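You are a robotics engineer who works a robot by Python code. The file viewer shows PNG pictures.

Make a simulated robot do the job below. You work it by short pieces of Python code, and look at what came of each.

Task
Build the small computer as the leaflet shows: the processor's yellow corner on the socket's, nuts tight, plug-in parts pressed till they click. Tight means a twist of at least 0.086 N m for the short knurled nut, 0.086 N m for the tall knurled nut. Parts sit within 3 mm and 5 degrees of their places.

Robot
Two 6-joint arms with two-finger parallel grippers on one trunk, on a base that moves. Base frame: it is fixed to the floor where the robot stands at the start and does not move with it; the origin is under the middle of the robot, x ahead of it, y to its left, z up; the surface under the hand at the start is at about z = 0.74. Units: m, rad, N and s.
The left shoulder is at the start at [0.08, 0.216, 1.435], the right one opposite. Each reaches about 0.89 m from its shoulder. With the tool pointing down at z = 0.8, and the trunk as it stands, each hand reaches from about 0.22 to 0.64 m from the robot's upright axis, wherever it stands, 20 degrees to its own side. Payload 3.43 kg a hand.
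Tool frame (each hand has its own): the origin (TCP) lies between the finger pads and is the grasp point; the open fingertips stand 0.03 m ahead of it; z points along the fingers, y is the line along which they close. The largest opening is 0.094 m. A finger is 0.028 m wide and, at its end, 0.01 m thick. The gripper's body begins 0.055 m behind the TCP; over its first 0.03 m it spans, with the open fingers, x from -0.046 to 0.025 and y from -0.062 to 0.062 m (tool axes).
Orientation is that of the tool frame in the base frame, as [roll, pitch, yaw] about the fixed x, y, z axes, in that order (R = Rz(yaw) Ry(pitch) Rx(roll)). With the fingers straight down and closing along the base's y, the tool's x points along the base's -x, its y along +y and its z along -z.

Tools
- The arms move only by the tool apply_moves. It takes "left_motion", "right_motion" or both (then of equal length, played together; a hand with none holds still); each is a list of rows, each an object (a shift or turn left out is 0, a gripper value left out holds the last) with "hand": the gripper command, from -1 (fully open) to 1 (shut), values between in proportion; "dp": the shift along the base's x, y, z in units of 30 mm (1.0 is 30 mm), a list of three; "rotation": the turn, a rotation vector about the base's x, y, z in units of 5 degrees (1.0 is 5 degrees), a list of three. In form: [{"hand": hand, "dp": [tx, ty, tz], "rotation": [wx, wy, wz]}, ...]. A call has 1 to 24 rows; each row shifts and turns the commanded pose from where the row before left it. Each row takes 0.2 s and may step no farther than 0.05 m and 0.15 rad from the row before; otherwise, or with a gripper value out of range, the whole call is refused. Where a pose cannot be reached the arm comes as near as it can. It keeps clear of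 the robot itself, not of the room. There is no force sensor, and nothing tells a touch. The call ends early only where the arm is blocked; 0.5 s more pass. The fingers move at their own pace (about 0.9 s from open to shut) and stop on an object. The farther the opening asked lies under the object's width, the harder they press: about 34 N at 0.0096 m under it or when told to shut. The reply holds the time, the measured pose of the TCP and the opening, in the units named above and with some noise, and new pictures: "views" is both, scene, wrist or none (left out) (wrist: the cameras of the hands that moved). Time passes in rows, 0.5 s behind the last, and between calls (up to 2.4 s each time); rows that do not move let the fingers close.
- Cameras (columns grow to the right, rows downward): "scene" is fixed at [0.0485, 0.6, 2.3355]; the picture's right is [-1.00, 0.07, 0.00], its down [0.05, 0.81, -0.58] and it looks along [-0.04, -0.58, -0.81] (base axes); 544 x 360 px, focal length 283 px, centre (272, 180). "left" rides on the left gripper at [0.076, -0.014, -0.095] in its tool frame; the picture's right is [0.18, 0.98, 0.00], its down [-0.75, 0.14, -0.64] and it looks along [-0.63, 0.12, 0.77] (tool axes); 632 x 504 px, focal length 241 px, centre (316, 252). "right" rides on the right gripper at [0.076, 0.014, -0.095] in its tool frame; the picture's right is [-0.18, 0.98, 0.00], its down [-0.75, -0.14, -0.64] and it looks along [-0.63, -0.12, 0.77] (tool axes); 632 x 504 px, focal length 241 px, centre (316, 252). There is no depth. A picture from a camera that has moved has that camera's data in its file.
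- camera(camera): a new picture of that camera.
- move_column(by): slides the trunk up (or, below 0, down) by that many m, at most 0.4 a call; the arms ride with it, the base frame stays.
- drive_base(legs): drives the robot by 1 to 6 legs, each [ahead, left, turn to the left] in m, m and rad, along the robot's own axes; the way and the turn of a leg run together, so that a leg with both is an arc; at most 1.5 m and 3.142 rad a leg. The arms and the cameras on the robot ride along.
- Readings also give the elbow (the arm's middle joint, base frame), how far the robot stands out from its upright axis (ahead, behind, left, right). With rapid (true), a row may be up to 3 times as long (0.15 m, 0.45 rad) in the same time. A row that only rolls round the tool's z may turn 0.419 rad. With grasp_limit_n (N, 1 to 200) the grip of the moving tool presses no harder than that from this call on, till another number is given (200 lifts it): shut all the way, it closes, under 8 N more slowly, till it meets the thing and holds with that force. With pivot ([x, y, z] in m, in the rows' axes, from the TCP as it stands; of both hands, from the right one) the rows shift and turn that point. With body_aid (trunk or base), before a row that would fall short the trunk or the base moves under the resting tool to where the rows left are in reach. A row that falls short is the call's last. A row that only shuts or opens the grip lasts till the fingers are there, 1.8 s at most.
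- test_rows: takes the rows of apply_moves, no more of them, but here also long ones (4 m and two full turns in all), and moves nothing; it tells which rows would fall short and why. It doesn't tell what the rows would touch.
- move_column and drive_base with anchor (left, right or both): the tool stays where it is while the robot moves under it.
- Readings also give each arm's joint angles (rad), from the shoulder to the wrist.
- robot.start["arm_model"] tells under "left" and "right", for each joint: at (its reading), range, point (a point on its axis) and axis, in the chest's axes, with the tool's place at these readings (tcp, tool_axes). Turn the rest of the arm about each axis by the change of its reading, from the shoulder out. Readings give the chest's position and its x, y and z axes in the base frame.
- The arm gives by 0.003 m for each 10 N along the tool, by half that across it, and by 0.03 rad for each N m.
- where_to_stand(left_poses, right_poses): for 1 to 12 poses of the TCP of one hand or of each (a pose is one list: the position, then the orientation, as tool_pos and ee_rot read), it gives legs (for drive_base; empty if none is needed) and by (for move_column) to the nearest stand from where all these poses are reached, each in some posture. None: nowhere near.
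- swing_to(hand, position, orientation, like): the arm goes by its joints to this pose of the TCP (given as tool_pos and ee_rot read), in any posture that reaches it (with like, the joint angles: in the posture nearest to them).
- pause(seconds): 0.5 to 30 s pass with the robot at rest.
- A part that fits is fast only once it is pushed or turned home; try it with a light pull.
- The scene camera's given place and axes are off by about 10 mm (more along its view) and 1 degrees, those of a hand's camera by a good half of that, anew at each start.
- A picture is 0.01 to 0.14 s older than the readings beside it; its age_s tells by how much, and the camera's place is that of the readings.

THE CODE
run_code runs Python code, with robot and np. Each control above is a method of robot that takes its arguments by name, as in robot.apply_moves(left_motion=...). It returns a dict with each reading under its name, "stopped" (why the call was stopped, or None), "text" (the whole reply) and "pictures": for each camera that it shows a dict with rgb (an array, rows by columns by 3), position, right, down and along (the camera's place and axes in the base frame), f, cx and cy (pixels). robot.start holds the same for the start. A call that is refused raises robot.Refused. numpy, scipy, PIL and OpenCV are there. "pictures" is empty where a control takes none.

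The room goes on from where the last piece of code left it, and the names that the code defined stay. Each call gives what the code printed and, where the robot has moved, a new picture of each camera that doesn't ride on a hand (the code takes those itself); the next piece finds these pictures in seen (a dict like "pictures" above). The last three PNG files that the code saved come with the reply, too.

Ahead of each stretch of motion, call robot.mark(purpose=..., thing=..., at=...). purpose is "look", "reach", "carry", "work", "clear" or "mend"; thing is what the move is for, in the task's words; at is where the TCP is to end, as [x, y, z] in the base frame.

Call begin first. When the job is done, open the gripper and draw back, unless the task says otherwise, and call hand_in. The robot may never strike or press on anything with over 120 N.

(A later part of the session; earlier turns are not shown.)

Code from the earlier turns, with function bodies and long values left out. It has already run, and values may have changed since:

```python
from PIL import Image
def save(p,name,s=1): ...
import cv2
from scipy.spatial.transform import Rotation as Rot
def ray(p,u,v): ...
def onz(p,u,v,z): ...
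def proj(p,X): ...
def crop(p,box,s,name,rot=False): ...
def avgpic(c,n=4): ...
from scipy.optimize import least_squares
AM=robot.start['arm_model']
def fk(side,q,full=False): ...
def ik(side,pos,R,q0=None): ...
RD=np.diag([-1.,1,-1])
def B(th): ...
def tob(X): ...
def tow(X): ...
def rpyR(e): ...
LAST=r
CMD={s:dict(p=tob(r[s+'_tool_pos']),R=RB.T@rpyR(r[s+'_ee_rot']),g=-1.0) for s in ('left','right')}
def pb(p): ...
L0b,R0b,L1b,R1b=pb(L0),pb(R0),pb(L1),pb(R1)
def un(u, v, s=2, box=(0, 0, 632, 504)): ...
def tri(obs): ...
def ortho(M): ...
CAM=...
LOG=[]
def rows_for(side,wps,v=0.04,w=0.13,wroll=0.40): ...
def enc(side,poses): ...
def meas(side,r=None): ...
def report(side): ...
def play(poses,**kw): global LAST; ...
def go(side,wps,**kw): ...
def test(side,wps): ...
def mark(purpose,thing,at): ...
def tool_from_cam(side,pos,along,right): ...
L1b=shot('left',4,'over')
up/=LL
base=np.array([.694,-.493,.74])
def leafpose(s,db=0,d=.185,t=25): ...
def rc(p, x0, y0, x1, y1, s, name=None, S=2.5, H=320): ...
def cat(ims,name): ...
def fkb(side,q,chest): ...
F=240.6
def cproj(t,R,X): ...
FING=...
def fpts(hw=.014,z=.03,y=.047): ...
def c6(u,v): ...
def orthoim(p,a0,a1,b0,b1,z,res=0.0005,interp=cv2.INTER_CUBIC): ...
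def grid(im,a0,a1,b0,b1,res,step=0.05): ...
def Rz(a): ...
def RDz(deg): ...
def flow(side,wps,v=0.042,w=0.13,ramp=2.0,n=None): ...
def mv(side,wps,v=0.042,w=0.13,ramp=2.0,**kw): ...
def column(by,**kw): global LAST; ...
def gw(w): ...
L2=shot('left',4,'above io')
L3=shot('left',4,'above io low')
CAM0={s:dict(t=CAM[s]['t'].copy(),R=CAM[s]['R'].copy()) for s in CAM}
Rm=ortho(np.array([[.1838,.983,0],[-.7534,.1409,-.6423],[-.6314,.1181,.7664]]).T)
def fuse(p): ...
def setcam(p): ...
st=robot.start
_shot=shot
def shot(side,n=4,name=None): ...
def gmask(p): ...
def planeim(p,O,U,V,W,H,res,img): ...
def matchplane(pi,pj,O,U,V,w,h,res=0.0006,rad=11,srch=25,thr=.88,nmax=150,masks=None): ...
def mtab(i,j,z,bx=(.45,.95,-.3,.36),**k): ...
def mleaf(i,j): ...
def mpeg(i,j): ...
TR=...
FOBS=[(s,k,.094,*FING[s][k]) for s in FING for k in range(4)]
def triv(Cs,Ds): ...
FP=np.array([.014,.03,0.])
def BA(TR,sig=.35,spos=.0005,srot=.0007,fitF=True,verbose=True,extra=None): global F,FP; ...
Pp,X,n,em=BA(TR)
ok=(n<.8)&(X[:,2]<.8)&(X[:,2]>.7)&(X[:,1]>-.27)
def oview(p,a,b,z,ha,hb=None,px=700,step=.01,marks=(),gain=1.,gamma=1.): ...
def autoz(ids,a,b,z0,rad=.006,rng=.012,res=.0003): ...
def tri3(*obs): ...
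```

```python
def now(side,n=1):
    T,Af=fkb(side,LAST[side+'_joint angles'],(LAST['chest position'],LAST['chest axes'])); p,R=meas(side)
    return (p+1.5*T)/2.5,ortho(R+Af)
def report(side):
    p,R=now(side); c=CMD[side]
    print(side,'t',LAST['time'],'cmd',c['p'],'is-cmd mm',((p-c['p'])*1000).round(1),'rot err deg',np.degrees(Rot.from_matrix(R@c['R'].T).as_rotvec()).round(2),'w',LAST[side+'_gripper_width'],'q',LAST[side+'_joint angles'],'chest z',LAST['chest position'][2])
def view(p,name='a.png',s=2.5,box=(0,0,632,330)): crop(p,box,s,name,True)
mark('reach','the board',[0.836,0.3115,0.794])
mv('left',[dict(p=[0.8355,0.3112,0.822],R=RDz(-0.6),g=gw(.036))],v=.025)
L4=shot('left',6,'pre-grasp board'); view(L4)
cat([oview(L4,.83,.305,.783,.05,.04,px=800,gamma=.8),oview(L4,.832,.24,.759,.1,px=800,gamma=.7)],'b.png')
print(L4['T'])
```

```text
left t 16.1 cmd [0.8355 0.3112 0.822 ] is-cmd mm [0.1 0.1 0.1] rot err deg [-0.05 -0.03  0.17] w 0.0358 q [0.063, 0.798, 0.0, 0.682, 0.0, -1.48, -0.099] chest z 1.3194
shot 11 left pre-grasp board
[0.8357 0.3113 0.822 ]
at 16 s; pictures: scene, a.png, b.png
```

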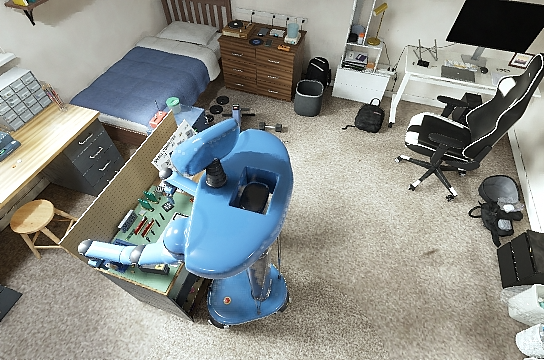

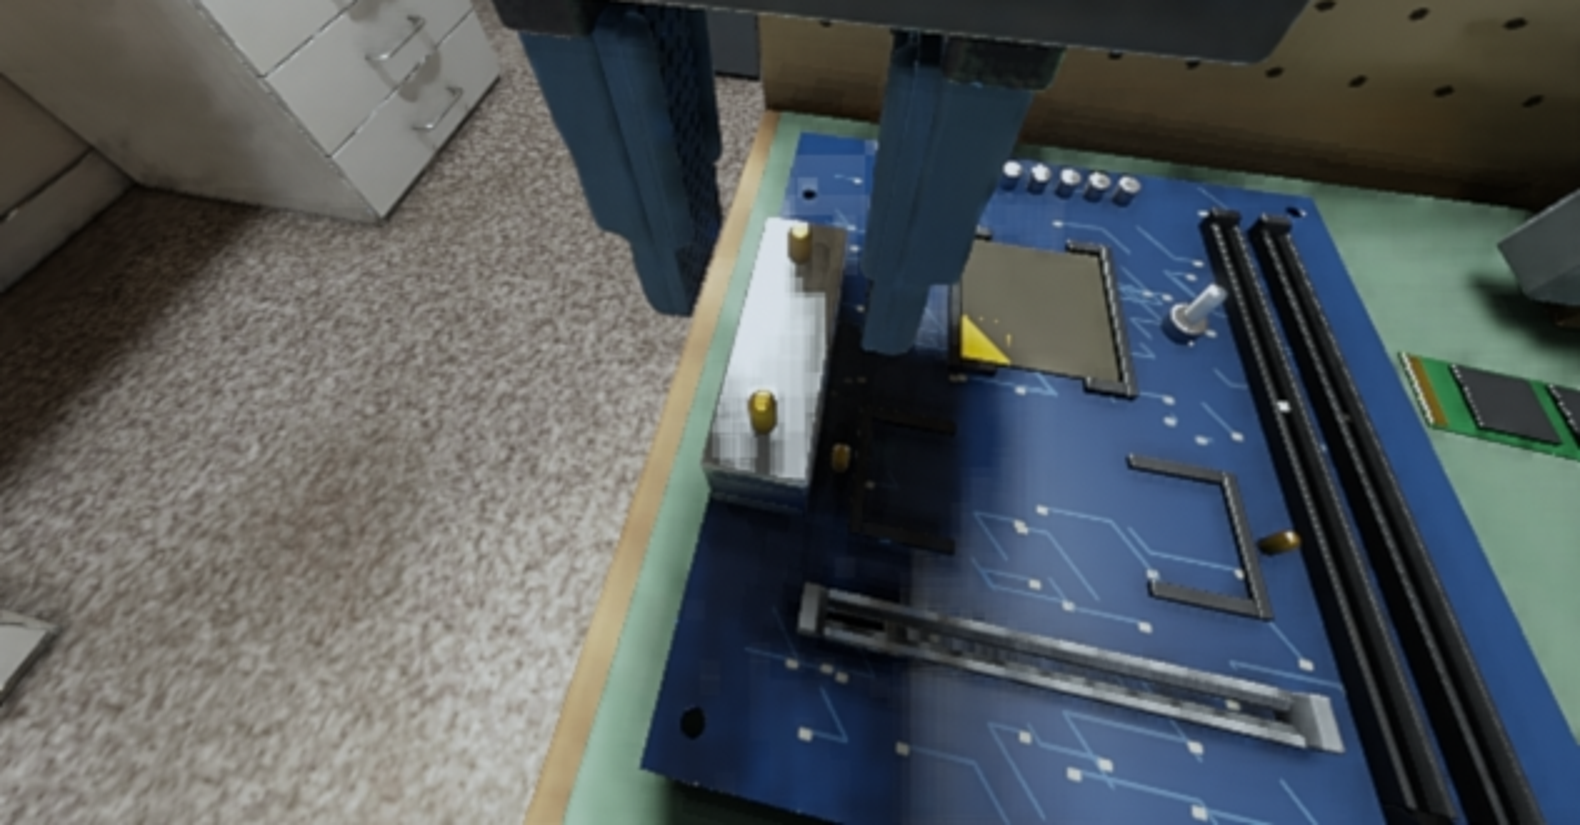

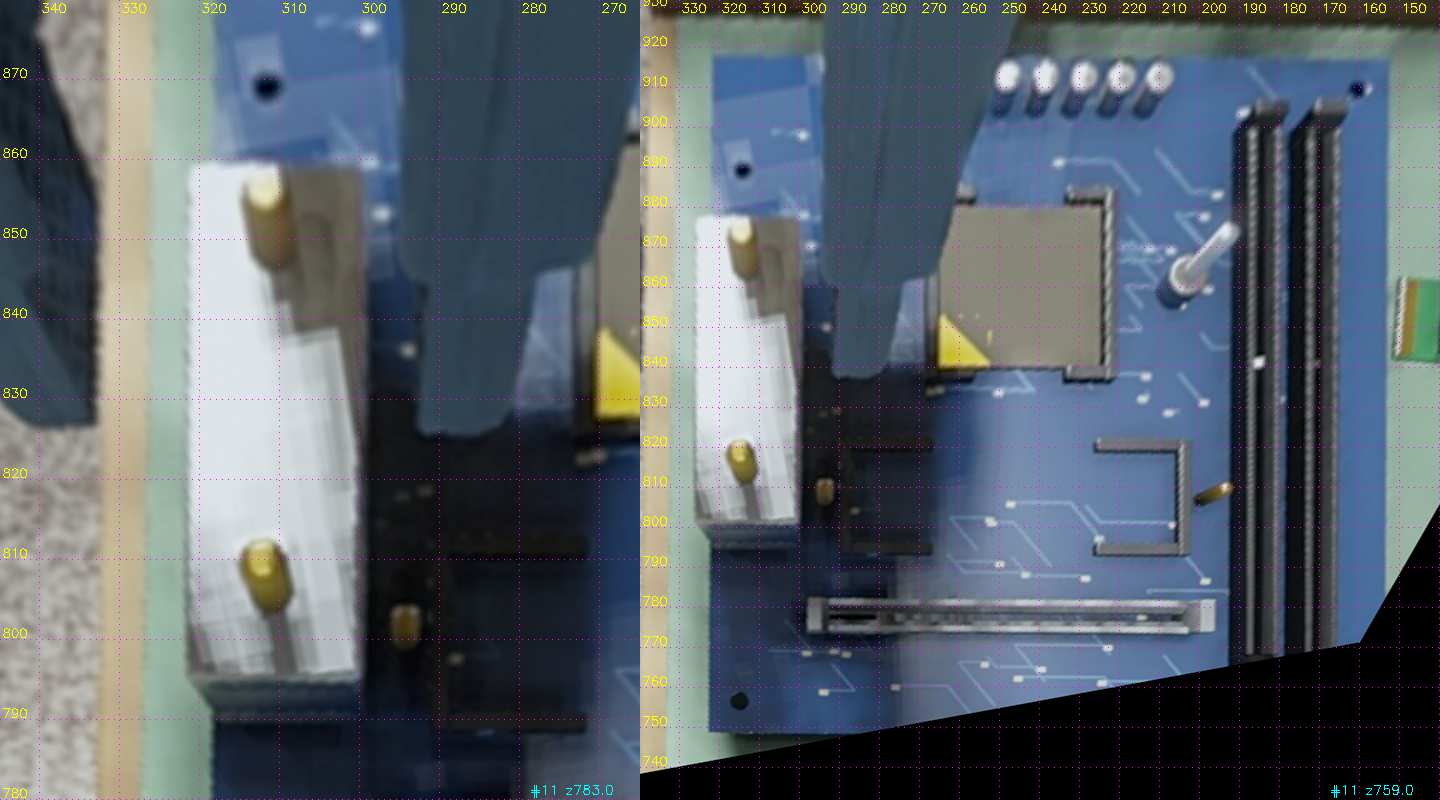

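```python
def grip(side,g,**kw):
    c=CMD[side]; return play({side:[(c['p'].copy(),c['R'].copy(),g)]},**kw)
mv('left',[dict(p=[0.8355,0.3112,0.794])],v=.014,ramp=1)
grip('left',1.0)
L5=shot('left',6,'board gripped'); view(L5)
oview(L5,.832,.24,.759,.1,px=900,gamma=.7).save('b.png')
```

```text
left t 17.2 cmd [0.8355 0.3112 0.794 ] is-cmd mm [-0.5 -1.2  0. ] rot err deg [-0.05 -0.03  0.14] w 0.0358 q [0.061, 0.853, 0.0, 0.482, 0.0, -1.335, -0.098] chest z 1.3194
left t 18.3 cmd [0.8355 0.3112 0.794 ] is-cmd mm [ 0.1 -1.   0.1] rot err deg [-0.04 -0.08  0.14] w 0.0215 q [0.061, 0.855, 0.0, 0.48, 0.0, -1.333, -0.098] chest z 1.3194
shot 12 left board gripped
at 18 s; pictures: scene, a.png, b.png
```

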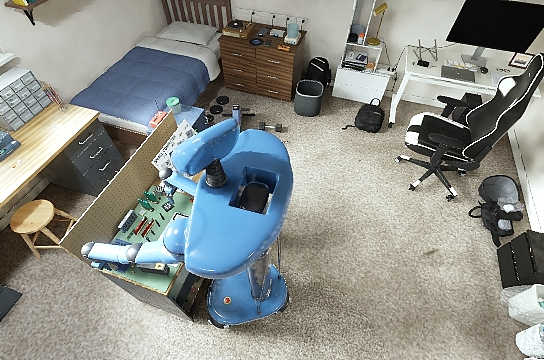

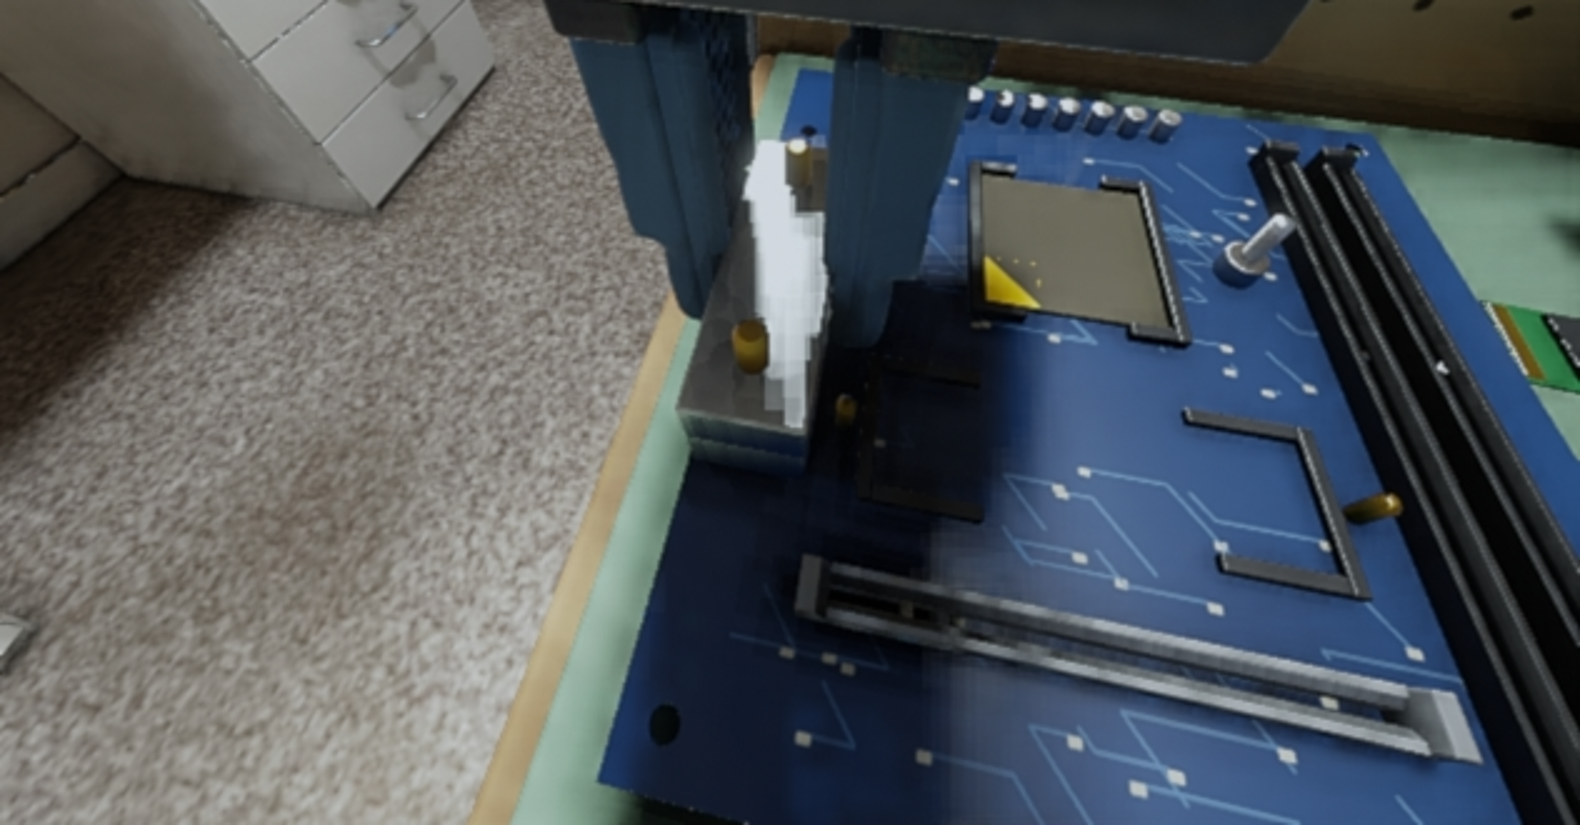

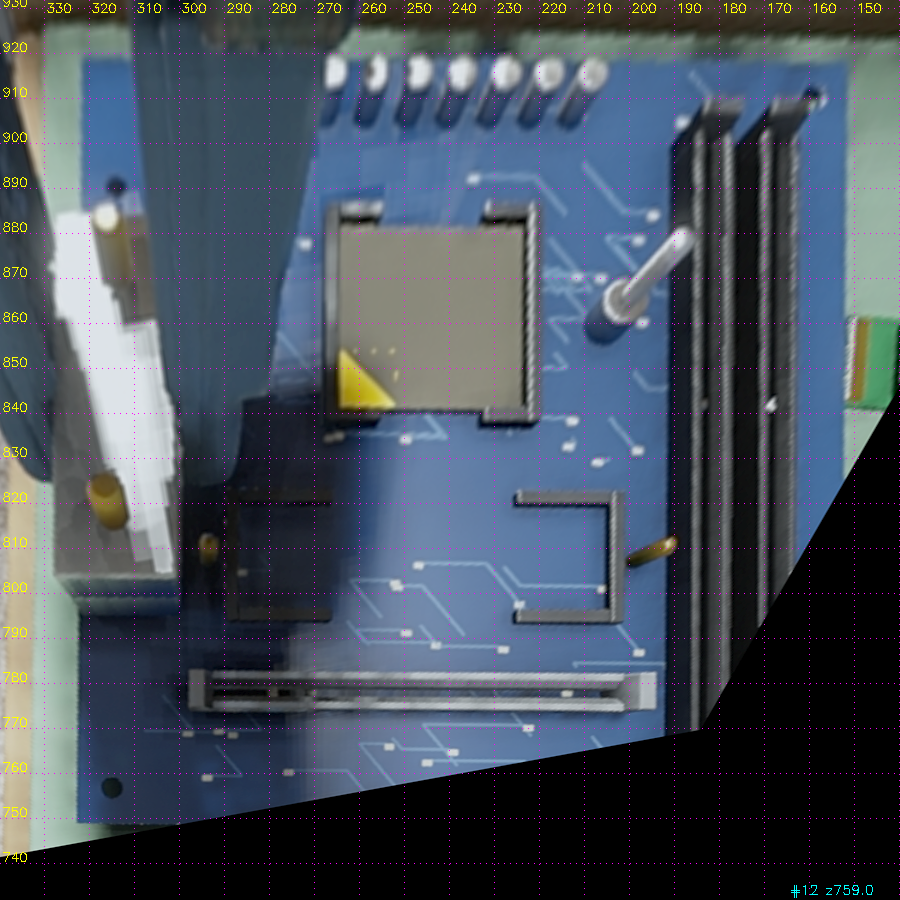

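```python
cat([oview(LOG[i],.641,.183,.759,.022,px=450,step=.005) for i in (9,0)]+[oview(LOG[i],.502,.185,.759,.022,px=450,step=.005) for i in (9,10)],'a.png')
cat([oview(LOG[i],.657,.03,.759,.022,px=380,step=.005) for i in (9,0,1,6,8)],'b.png')
cat([oview(LOG[i],.502,.03,.759,.022,px=450,step=.005) for i in (9,10)]+[oview(LOG[i],.59,.25,.80,.11,.06,px=700) for i in (9,0)],'c.png')
```

```text
at 18 s; pictures: a.png, b.png, c.png
```

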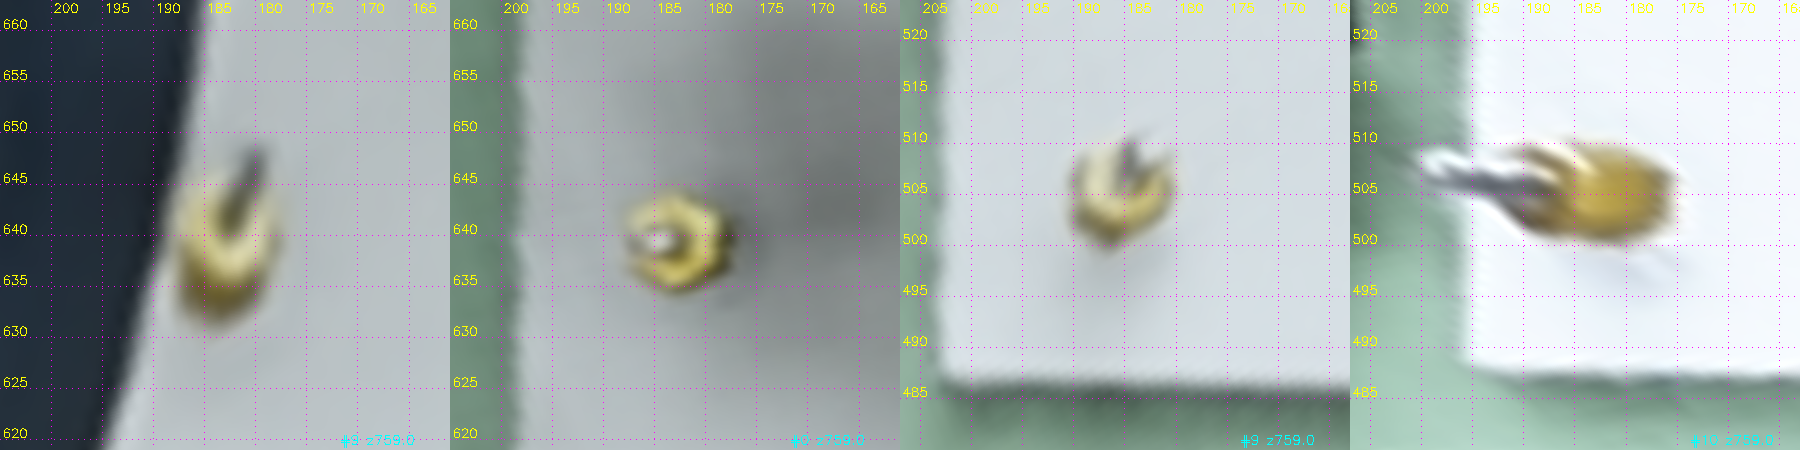

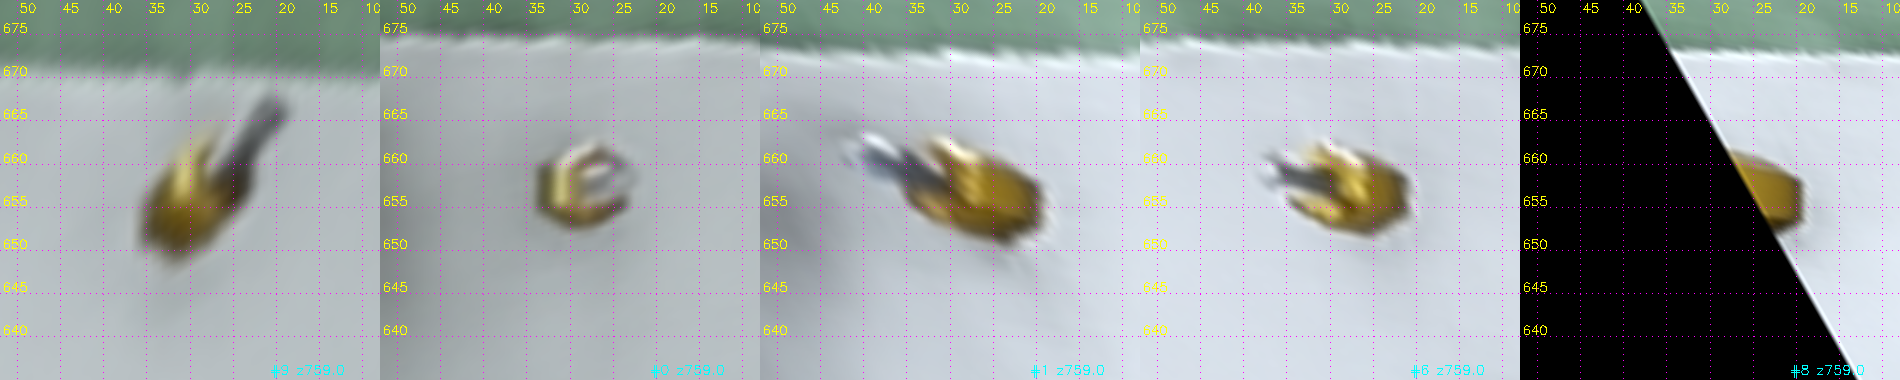

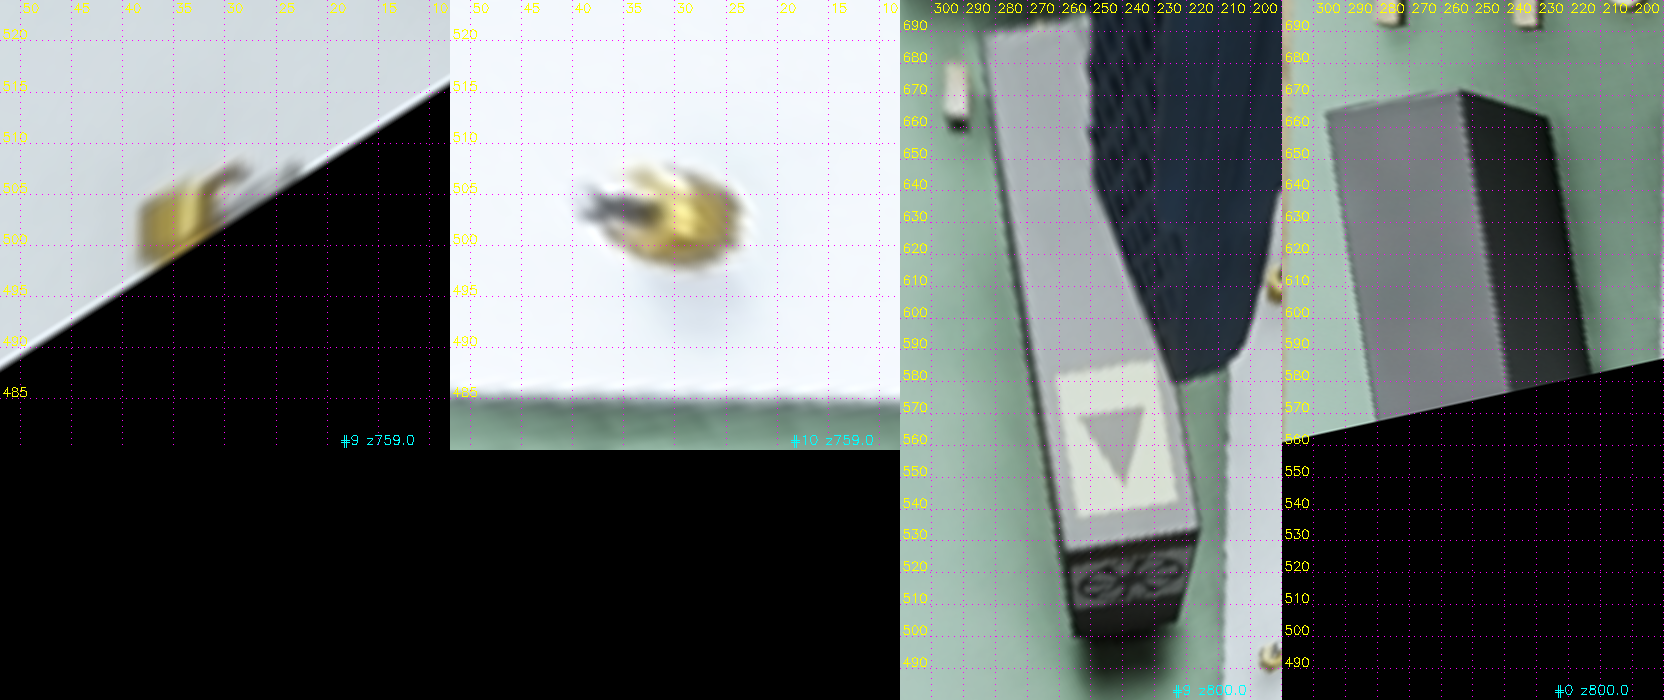

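```python
print('BL tip',tri3((9,648,180,759),(0,639.4,184.5,759)))
print('BR tip',tri3((9,666.5,20,759),(0,657.8,25,759),(1,661.5,40.5,759),(6,659.5,37,759)))
print('BR hex',tri3((9,658,28.5,759),(0,657.3,28.8,759),(1,658,30.5,759),(6,657.5,30,759)))
print('FL tip',tri3((9,510.5,184,759),(10,508.3,199.5,759)))
print('FR tip',tri3((9,507.5,23.5,759),(10,504,38.5,759)))
print('psu BL',tri3((9,689,293,800),(0,665,306,800)))
print('psu FR',tri([(L0b,545/2,318/2),(R0b,1264/2,392/2)]))
zt=tri3((9,689,293,800),(0,665,306,800))[0][2]
for i,a,b in [(9,527,268),(9,534,226),(0,671,264),(9,689,293)]: print(onz(LOG[i],*proj(LOG[i],[a/1e3,b/1e3,.8]),zt))
print('base',onz(LOG[9],*proj(LOG[9],[.504,.233,.8]),.7495),onz(LOG[9],*proj(LOG[9],[.497,.265,.8]),.7495),onz(LOG[0],*proj(LOG[0],[.663,.236,.8]),.7495))
for n,(a,b,z) in dict(tn1=(.718,.105,.795),tn2=(.718,.055,.795),ant1=(.718,0,.82),ant2=(.718,-.05,.82),ram=(.77,.0,.785)).items(): print(n,autoz([0,1,6],a,b,z,.008,.02))
cat([oview(LOG[i],.74,.03,.795,.06,.11,px=800) for i in (0,6)],'a.png')
```

```text
BL tip (array([0.6392, 0.1825, 0.7716]), [array([0., 0.]), array([-0., -0.])])
BR tip (array([0.6572, 0.0284, 0.7711]), [array([0.3, 0.1]), array([-0.3,  0.2]), array([ 0.4, -0. ]), array([-0.2, -0.3])])
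BR hex (array([0.6573, 0.0292, 0.7602]), [array([-0.1,  0.1]), array([0. , 0.1]), array([ 0. , -0.3]), array([-0.,  0.])])
FL tip (array([0.5069, 0.1861, 0.7704]), [array([ 0. , -0.1]), array([-0.1,  0.1])])
FR tip (array([0.5033, 0.0312, 0.7707]), [array([-0. , -0.9]), array([-0.2,  0.7])])
psu BL (array([0.6618, 0.2887, 0.8292]), [array([0.1, 0.1]), array([-0.2, -0.2])])
psu FR (array([0.5293, 0.2586, 0.7864]), [array([-0.3,  0.7]), array([ 0.4, -0.8])])
[0.5154 0.2659 0.8292]
[0.5217 0.228  0.8292]
[0.6673 0.251  0.8292]
[0.6616 0.2885 0.8292]
base [0.5203 0.2307 0.7495] [0.5121 0.2681 0.7495] [0.668  0.2537 0.7495]
code17:27: RuntimeWarning: invalid value encountered in divide
  I=[i-i.mean((0,1)) for i in I]; I=[i/np.linalg.norm(i) for i in I]
tn1 (array([0.7228, 0.1035, 0.7778]), np.float64(nan))
tn2 (array([0.7133, 0.0592, 0.812 ]), np.float64(0.314))
ant1 (array([ 0.7227, -0.0073,  0.8044]), np.float64(0.248))
ant2 (array([ 0.7216, -0.0576,  0.8082]), np.float64(0.244))
ram (array([ 0.7708, -0.0007,  0.7832]), np.float64(0.97))
at 18 s; pictures: a.png
```

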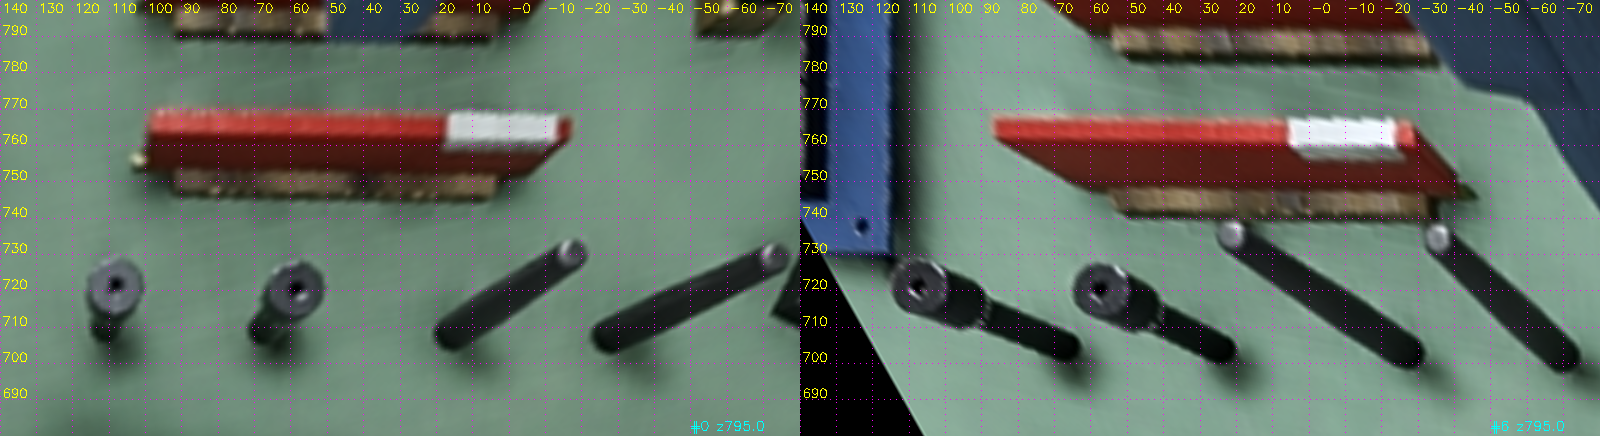

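```python
test('left',[dict(p=[0.832,0.311,0.849]),dict(p=[.77,.20,.849]),dict(p=[.62,.18,.849]),dict(p=[.585,.18,.83])])
mark('carry','the board',[0.585,0.18,0.797])
mv('left',[dict(p=[0.8355,0.3112,0.81],v=.012),dict(p=[0.83,0.309,0.849],v=.025)],ramp=1.5)
L6=shot('left',6,'board lifted'); view(L6)
R4=shot('right',2,'x'); view(R4,'b.png',2,(316,100,632,400))
```

```text
every row is in reach
left t 19.7 cmd [0.83  0.309 0.849] is-cmd mm [-0.6 -0.2  1.5] rot err deg [ 0.31 -0.15  0.06] w 0.0215 q [0.056, 0.742, 0.0, 0.878, -0.005, -1.616, -0.094] chest z 1.3194
shot 13 left board lifted
shot 14 right x
at 20 s; pictures: scene, a.png, b.png
```

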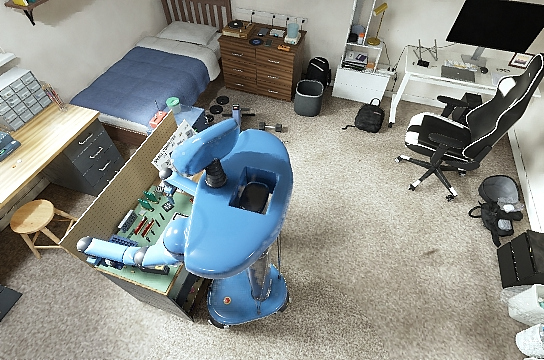

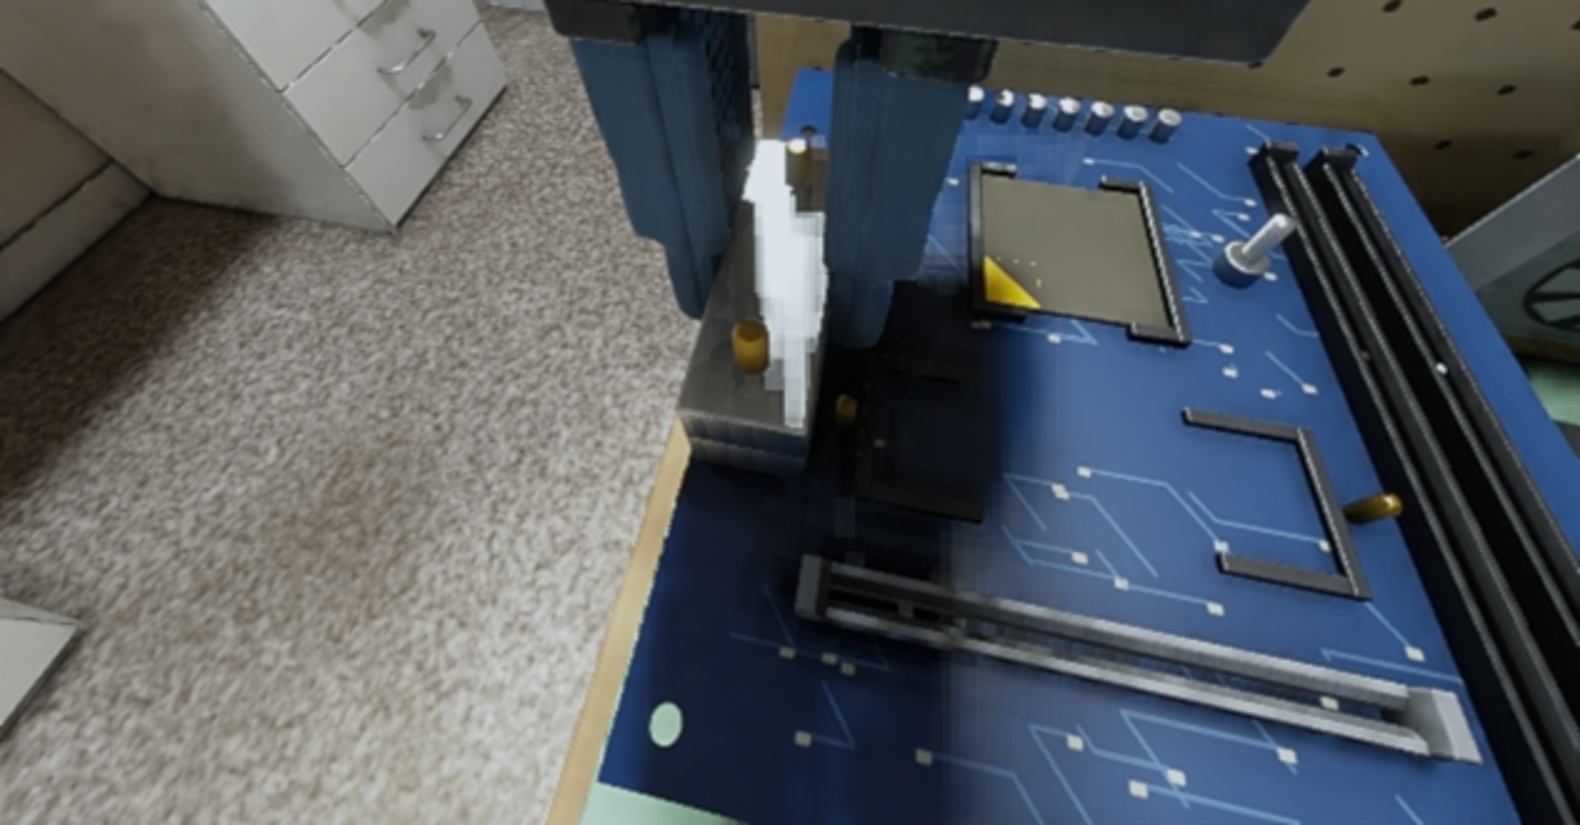

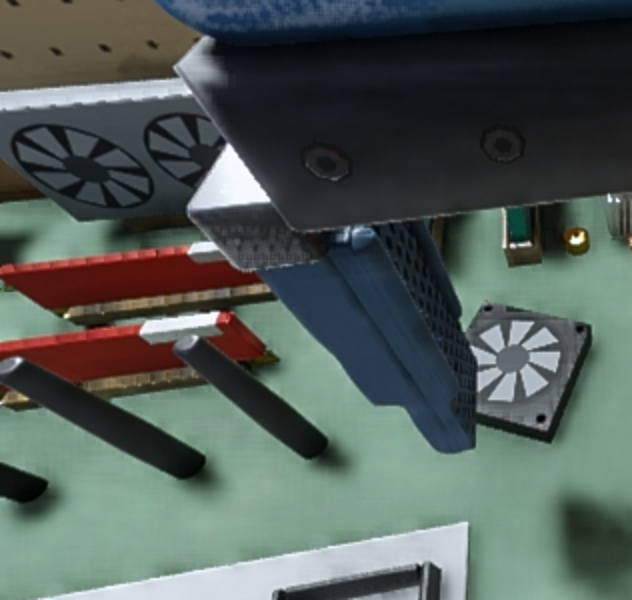

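```python
bxb=(.74,.93,.10,.34)
for i,j in [(7,11),(5,11)]:
    m=mtab(i,j,.759,bx=bxb,res=.0004,srch=8,thr=.85); print(len(m)); TR+=m
TR+=mpeg(7,11)+mpeg(11,12)
cat([Image.fromarray(L4['rgb']).crop((250,170,400,270)).resize((1200,800),Image.BICUBIC)],'a.png')
Pp,X,n,em=BA(TR,verbose=False)
def blob(p,a,b,z,rad=.004,dark=True,res=.0001,frac=.5):
    for it in range(2):
        I=cv2.GaussianBlur(orthoim(p,a-rad,a+rad-1e-7,b-rad,b+rad-1e-7,z,res).astype(np.float32).mean(2),(0,0),2)
        if dark: I=-I
        N=I.shape[0]; y,x=np.mgrid[:N,:N]; rr=np.hypot(y-N/2+.5,x-N/2+.5)/(N/2)
        bg=np.median(I[(rr>.85)&(rr<1)]); pk=np.percentile(I[rr<.7],95); m=(I>bg+(pk-bg)*frac)&(rr<.9)
        a,b=a+rad-(y[m].mean()+.5)*res,b+rad-(x[m].mean()+.5)*res
    return np.array([a,b,z]),2*np.sqrt(m.sum()/np.pi)*res
for i in (5,7,11,12):
    print(i,[ (np.round(c[:2]*1e3,1),round(d*1e3,1)) for c,d in [blob(LOG[i],a,b,.759) for a,b in [(.7565,.3155),(.8898,.315),(.9095,.1607),(.7554,.1617)][:4 if i==5 else 3]]])
def edge(p,A0,A1,z,half=.003,n=25,sign=0):
    """sub-pixel points of an edge near the line A0-A1 on the plane z"""
    A0=np.r_[A0[:2],z];A1=np.r_[A1[:2],z]; d=(A1-A0)/np.linalg.norm(A1-A0); nn=np.array([-d[1],d[0],0]); s=np.arange(-half,half,.00005); pts=[]
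    img=p['rgb'].astype(np.float32); L=np.linalg.norm(A1-A0)
    for t in np.linspace(0,1,n):
        X=A0+(A1-A0)*t+s[:,None,None]*nn+np.linspace(-L/n/2,L/n/2,9)[None,:,None]*d; uv=(proj(p,X)-.5).astype(np.float32)
        if uv.min()<2 or uv[...,0].max()>629 or uv[...,1].max()>501: continue
        pr=cv2.remap(img,uv[...,0],uv[...,1],cv2.INTER_CUBIC).mean(1); pr=cv2.GaussianBlur(pr,(1,0),sigmaX=.01,sigmaY=4); g=np.gradient(pr,axis=0)
        g=np.linalg.norm(g,axis=1) if sign==0 else np.maximum(0,sign*g.sum(1)); k=g[5:-5].argmax()+5; lo=k;hi=k
        while lo>0 and g[lo]>g[k]*.5: lo-=1
        while hi<len(g)-1 and g[hi]>g[k]*.5: hi+=1
        wq=np.maximum(g[lo:hi+1]-g[k]*.5,0)+1e-9; pts.append([t*L,(s[lo:hi+1]*wq).sum()/wq.sum()])
    pts=np.array(pts); keep=np.ones(len(pts),bool)
    for it in range(4):
        c=np.polyfit(pts[keep,0],pts[keep,1],1); e=pts[:,1]-np.polyval(c,pts[:,0]); keep=abs(e)<max(2.2*np.median(abs(e))*1.48,.00008)
    P0=A0+nn*c[1];P1=A1+nn*np.polyval(c,L); ang=np.degrees(np.arctan2(*(P1-P0)[[1,0]]))
    return (P0*1e3).round(2),(P1*1e3).round(2),round(ang,2),round(e[keep].std()*1e3,2)
print('tray back',edge(LOG[0],[.670,-.11],[.676,.195],.753,.005)); print(edge(LOG[6],[.670,-.11],[.674,.07],.753,.005)); print(edge(LOG[9],[.673,0],[.676,.17],.753,.005))
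print('front',edge(LOG[10],[.483,-.11],[.488,.195],.753,.005),edge(LOG[9],[.486,.07],[.488,.195],.753,.005))
print('left',edge(LOG[9],[.495,.2035],[.59,.202],.753,.004),edge(LOG[0],[.585,.202],[.67,.2],.753,.004))
print('right',edge(LOG[10],[.49,-.1165],[.665,-.119],.753,.004),edge(LOG[8],[.59,-.118],[.668,-.119],.753,.004))
print('board L',edge(LOG[11],[.75,.323],[.785,.323],.759),edge(LOG[5],[.75,.1535],[.915,.1525],.759),edge(LOG[5],[.747,.16],[.748,.32],.759),edge(LOG[7],[.75,.1535],[.915,.1525],.759))
```

```text
54
26
left dt mm [-3.12 -0.46  7.76] +- [0.74 0.39 0.93] drot deg [-0.17 -0.29 -0.12] +- [0.11 0.13 0.08]
right dt mm [-4.56  2.07  3.55] +- [0.63 0.25 0.89] drot deg [-0.22 -0.27  0.07] +- [0.06 0.14 0.07]
f 240.0934774861025 finger [0.0138 0.0301 0.0006] median px 0.08050997791913095 >1.5px 15 of 851 finger res [-0.2 -0.3  0.4 -0.3  0.2  0.3 -0.2  0.  -0.2  1.5 -0.4  1.2 -0.3 -1.8
  0.9 -0.4]
5 [(array([756.7, 315.3]), np.float64(4.0)), (array([890.1, 314.5]), np.float64(3.7)), (array([910.2, 160.6]), np.float64(3.3)), (array([755.7, 161.4]), np.float64(4.3))]
7 [(array([756.8, 315.4]), np.float64(4.3)), (array([889.7, 314.6]), np.float64(4.0)), (array([911.3, 159.9]), np.float64(2.9))]
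11 [(array([756.5, 315.5]), np.float64(4.4)), (array([889. , 314.5]), np.float64(3.8)), (array([909.4, 161. ]), np.float64(3.7))]
12 [(array([757.1, 315.1]), np.float64(4.6)), (array([890.5, 314.1]), np.float64(4.3)), (array([909.6, 160.6]), np.float64(4.2))]
tray back (array([ 672.91, -110.06,  753.  ]), array([678.59, 194.95, 753.  ]), np.float64(88.93), np.float64(0.08))
(array([ 672.82, -110.06,  753.  ]), array([676.07,  69.95, 753.  ]), np.float64(88.96), np.float64(0.07))
(array([674.87,  -0.03, 753.  ]), array([678.1 , 169.96, 753.  ]), np.float64(88.91), np.float64(0.2))
front (array([ 483.35, -110.01,  753.  ]), array([488.05, 195.  , 753.  ]), np.float64(89.12), np.float64(0.05)) (array([485.95,  70.  , 753.  ]), array([488.25, 195.  , 753.  ]), np.float64(88.94), np.float64(0.04))
left (array([494.98, 202.24, 753.  ]), array([589.97, 200.38, 753.  ]), np.float64(-1.12), np.float64(0.15)) (array([584.96, 200.21, 753.  ]), array([669.97, 198.56, 753.  ]), np.float64(-1.11), np.float64(0.17))
right (array([ 489.98, -117.69,  753.  ]), array([ 664.98, -120.34,  753.  ]), np.float64(-0.87), np.float64(0.15)) (array([ 589.98, -119.52,  753.  ]), array([ 667.98, -120.58,  753.  ]), np.float64(-0.77), np.float64(0.06))
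board L (array([750.  , 323.29, 759.  ]), array([785.  , 323.05, 759.  ]), np.float64(-0.4), np.float64(0.03)) (array([750.  , 153.53, 759.  ]), array([915.  , 152.31, 759.  ]), np.float64(-0.42), np.float64(0.07)) (array([747.96, 159.99, 759.  ]), array([748.52, 320.  , 759.  ]), np.float64(89.8), np.float64(0.13)) (array([750. , 153.8, 759. ]), array([915.  , 152.42, 759.  ]), np.float64(-0.48), np.float64(0.02))
at 20 s; pictures: a.png
```

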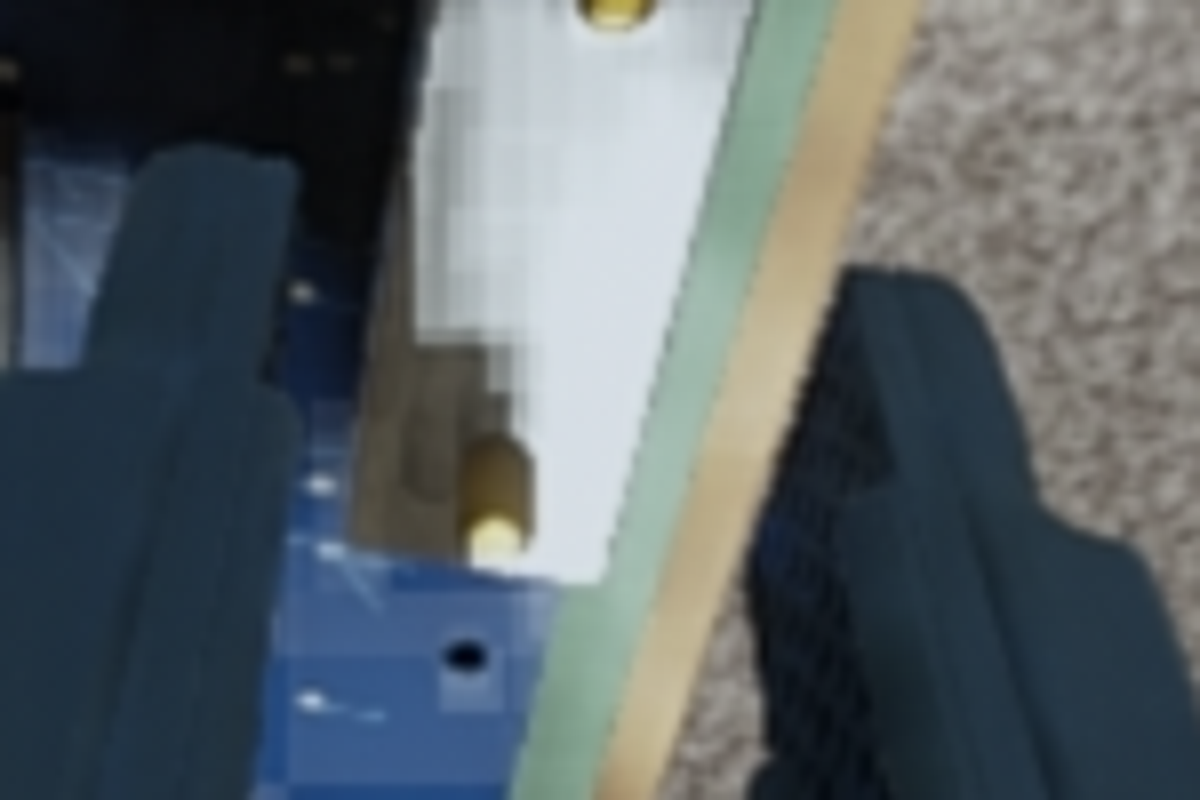

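```python
def totool(p,X): return (np.asarray(X)-p['T'])@p['Rt']
HOL=np.array([[-.077,.077,0],[-.077,-.077,0],[.077,-.077,0],[.0565,.077,0]])
hw=np.array([.7571,.3151,.759])+(HOL-HOL[0])@Rz(np.radians(-.43)).T
ht=totool(L5,hw); print(ht, np.degrees(Rot.from_matrix(L5['Rt']@RD.T).as_rotvec()))
stud=np.array([[.5063,.1857,0],[.5033,.0313,0],[.6573,.0289,0],[.6392,.1828,0]])
YT=-1.03; Ct=(stud-HOL@Rz(np.radians(YT)).T).mean(0); STUD=Ct+HOL@Rz(np.radians(YT)).T; print(Ct,(STUD-stud)*1e3)
Rdes=Rz(np.radians(YT+.43))@L5['Rt']
def Tdes(ztop): return (STUD+[0,0,ztop]-ht@Rdes.T).mean(0)
print(Tdes(.762))
Rc=Rot.from_rotvec(np.radians([-.3,.1,-.1])).as_matrix()@Rdes
T=Tdes(.7775)
mv('left',[dict(p=[.79,.29,.849]),dict(p=[.775,.25,.849]),dict(p=[.755,.205,.849]),dict(p=[.70,.188,.849],R=Rc),dict(p=[T[0]+.006,T[1],.849]),dict(p=[T[0],T[1],.835],v=.02),dict(p=T,v=.012)],v=.03)
L7=shot('left',6,'board over studs'); view(L7)
print((L7['T']+ht@L7['Rt'].T-STUD)*1e3)
```

```text
[[ 0.0788  0.0041  0.0353]
 [ 0.0787 -0.1499  0.0353]
 [-0.0753 -0.1498  0.0356]
 [-0.0547  0.0042  0.0355]] [-0.0314 -0.1    -0.47  ]
[0.5816 0.1071 0.    ] [[-0.2542 -0.2454  0.    ]
 [-0.0225  0.1795  0.    ]
 [-0.0474 -0.1888  0.    ]
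 [ 0.3242  0.2548  0.    ]]
[0.5847 0.1799 0.7974]
left t 23.0 cmd [0.5847 0.1799 0.8129] is-cmd mm [-1.9 -0.   1.3] rot err deg [ 0.04 -0.08  0.2 ] w 0.0215 q [-0.248, 0.002, 0.0, 1.88, 0.005, -1.878, 0.204] chest z 1.3194
shot 15 left board over studs
[[ -1.7221  -0.5526 778.6534]
 [ -1.3944  -0.5566 779.3428]
 [ -1.389   -0.2295 779.2227]
 [ -1.7173  -0.269  778.5493]]
at 23 s; pictures: scene, a.png
```

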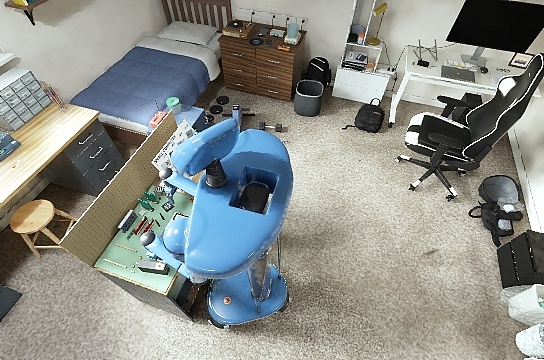

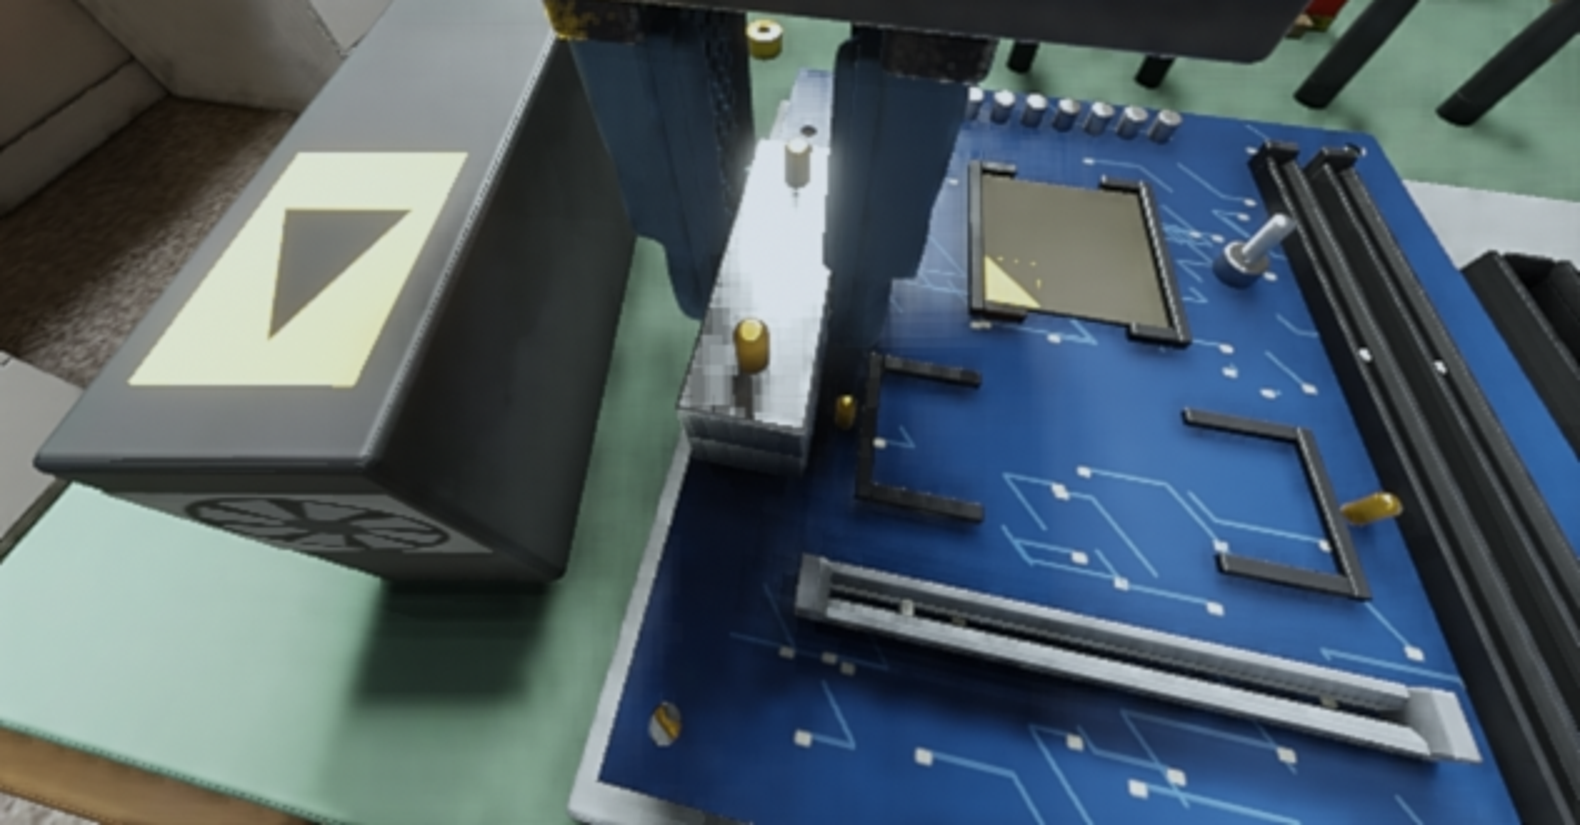

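```python
def S(k,z,r=None): return list(STUD[k]+[0,0,z])+([r] if r else [])
cat([oview(L7,.506,.186,.771,.012,px=700,step=.002,marks=[S(0,.771,.0015),S(0,.760,.0045)],gamma=.8),oview(L7,.54,.19,.753,.06,.04,px=700,step=.01)],'a.png')
print('left',edge(L7,[.495,.2022],[.56,.2010],.753,.002,sign=0),'expected 202.2 201.0')
print('front',edge(L7,[.4876,.175],[.4881,.198],.753,.003),'expected 487.7 488.2')
print('back',edge(L7,[.6745,-.03],[.675,.0],.753,.003),'expected 674.3 674.9')
print('board left',edge(L7,[.50,.1935],[.545,.1927],.7787,.002))
```

```text
left (array([495.  , 202.03, 753.  ]), array([560.  , 200.77, 753.  ]), np.float64(-1.11), np.float64(0.06)) expected 202.2 201.0
Traceback (most recent call last):
  File "code25", line 5, in <module>
    print('front',edge(L7,[.4876,.175],[.4881,.198],.753,.003),'expected 487.7 488.2')
                  ~~~~^^^^^^^^^^^^^^^^^^^^^^^^^^^^^^^^^^^^^^^^
  File "code23", line 32, in edge
    c=np.polyfit(pts[keep,0],pts[keep,1],1); e=pts[:,1]-np.polyval(c,pts[:,0]); keep=abs(e)<max(2.2*np.median(abs(e))*1.48,.00008)
                 ~~~^^^^^^^^
IndexError: too many indices for array: array is 1-dimensional, but 2 were indexed
at 23 s; pictures: a.png
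```

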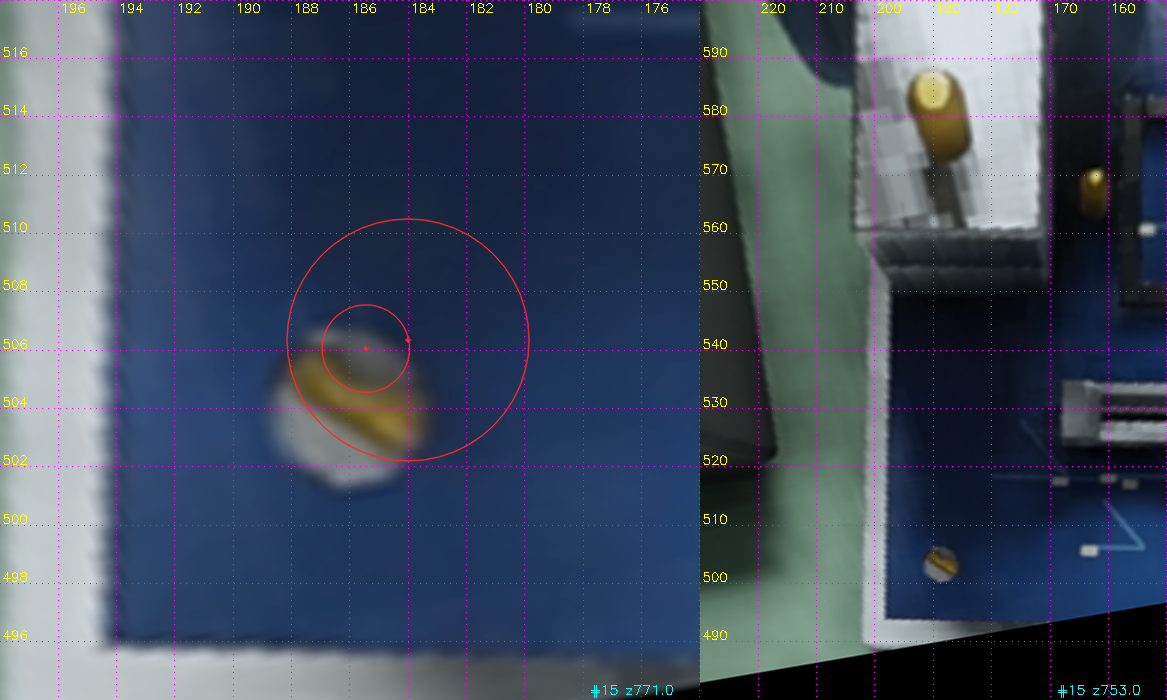

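```python
def rel(side,d=(0,0,0),rot=(0,0,0),g=None,n=2,**kw):
    c=CMD[side]; wp=dict(p=c['p']+np.array(d)/1e3,R=Rot.from_rotvec(np.radians(rot)).as_matrix()@c['R'],n=n)
    if g is not None: wp['g']=g
    return go(side,[wp],**kw)
rel('left',(1.8,.5,-4),(0.1,0,-.1))
L8=shot('left',6,'board over studs 2')
print((L8['T']+ht@L8['Rt'].T-STUD)*1e3)
cat([oview(L8,.506,.186,.771,.012,px=700,step=.002,marks=[S(0,.771,.0015),S(0,.760,.0045)],gamma=.8),oview(L8,.54,.19,.753,.06,.04,px=700,step=.01)],'a.png')
print('left',edge(L8,[.495,.2022],[.56,.2010],.753,.002,sign=0),'expected 202.2 201.0')
```

```text
left t 23.9 cmd [0.5865 0.1804 0.8089] is-cmd mm [-0.6  0.4  0.7] rot err deg [-0.06 -0.08  0.34] w 0.0215 q [-0.244, 0.007, 0.0, 1.859, 0.005, -1.862, 0.201] chest z 1.3194
shot 16 left board over studs 2
[[  1.7262   0.2406 774.3813]
 [  2.0568   0.2366 775.0882]
 [  2.0624   0.5668 775.0015]
 [  1.731    0.5268 774.3062]]
left (array([495.  , 202.38, 753.  ]), array([560.  , 201.15, 753.  ]), np.float64(-1.08), np.float64(0.06)) expected 202.2 201.0
at 24 s; pictures: scene, a.png
```

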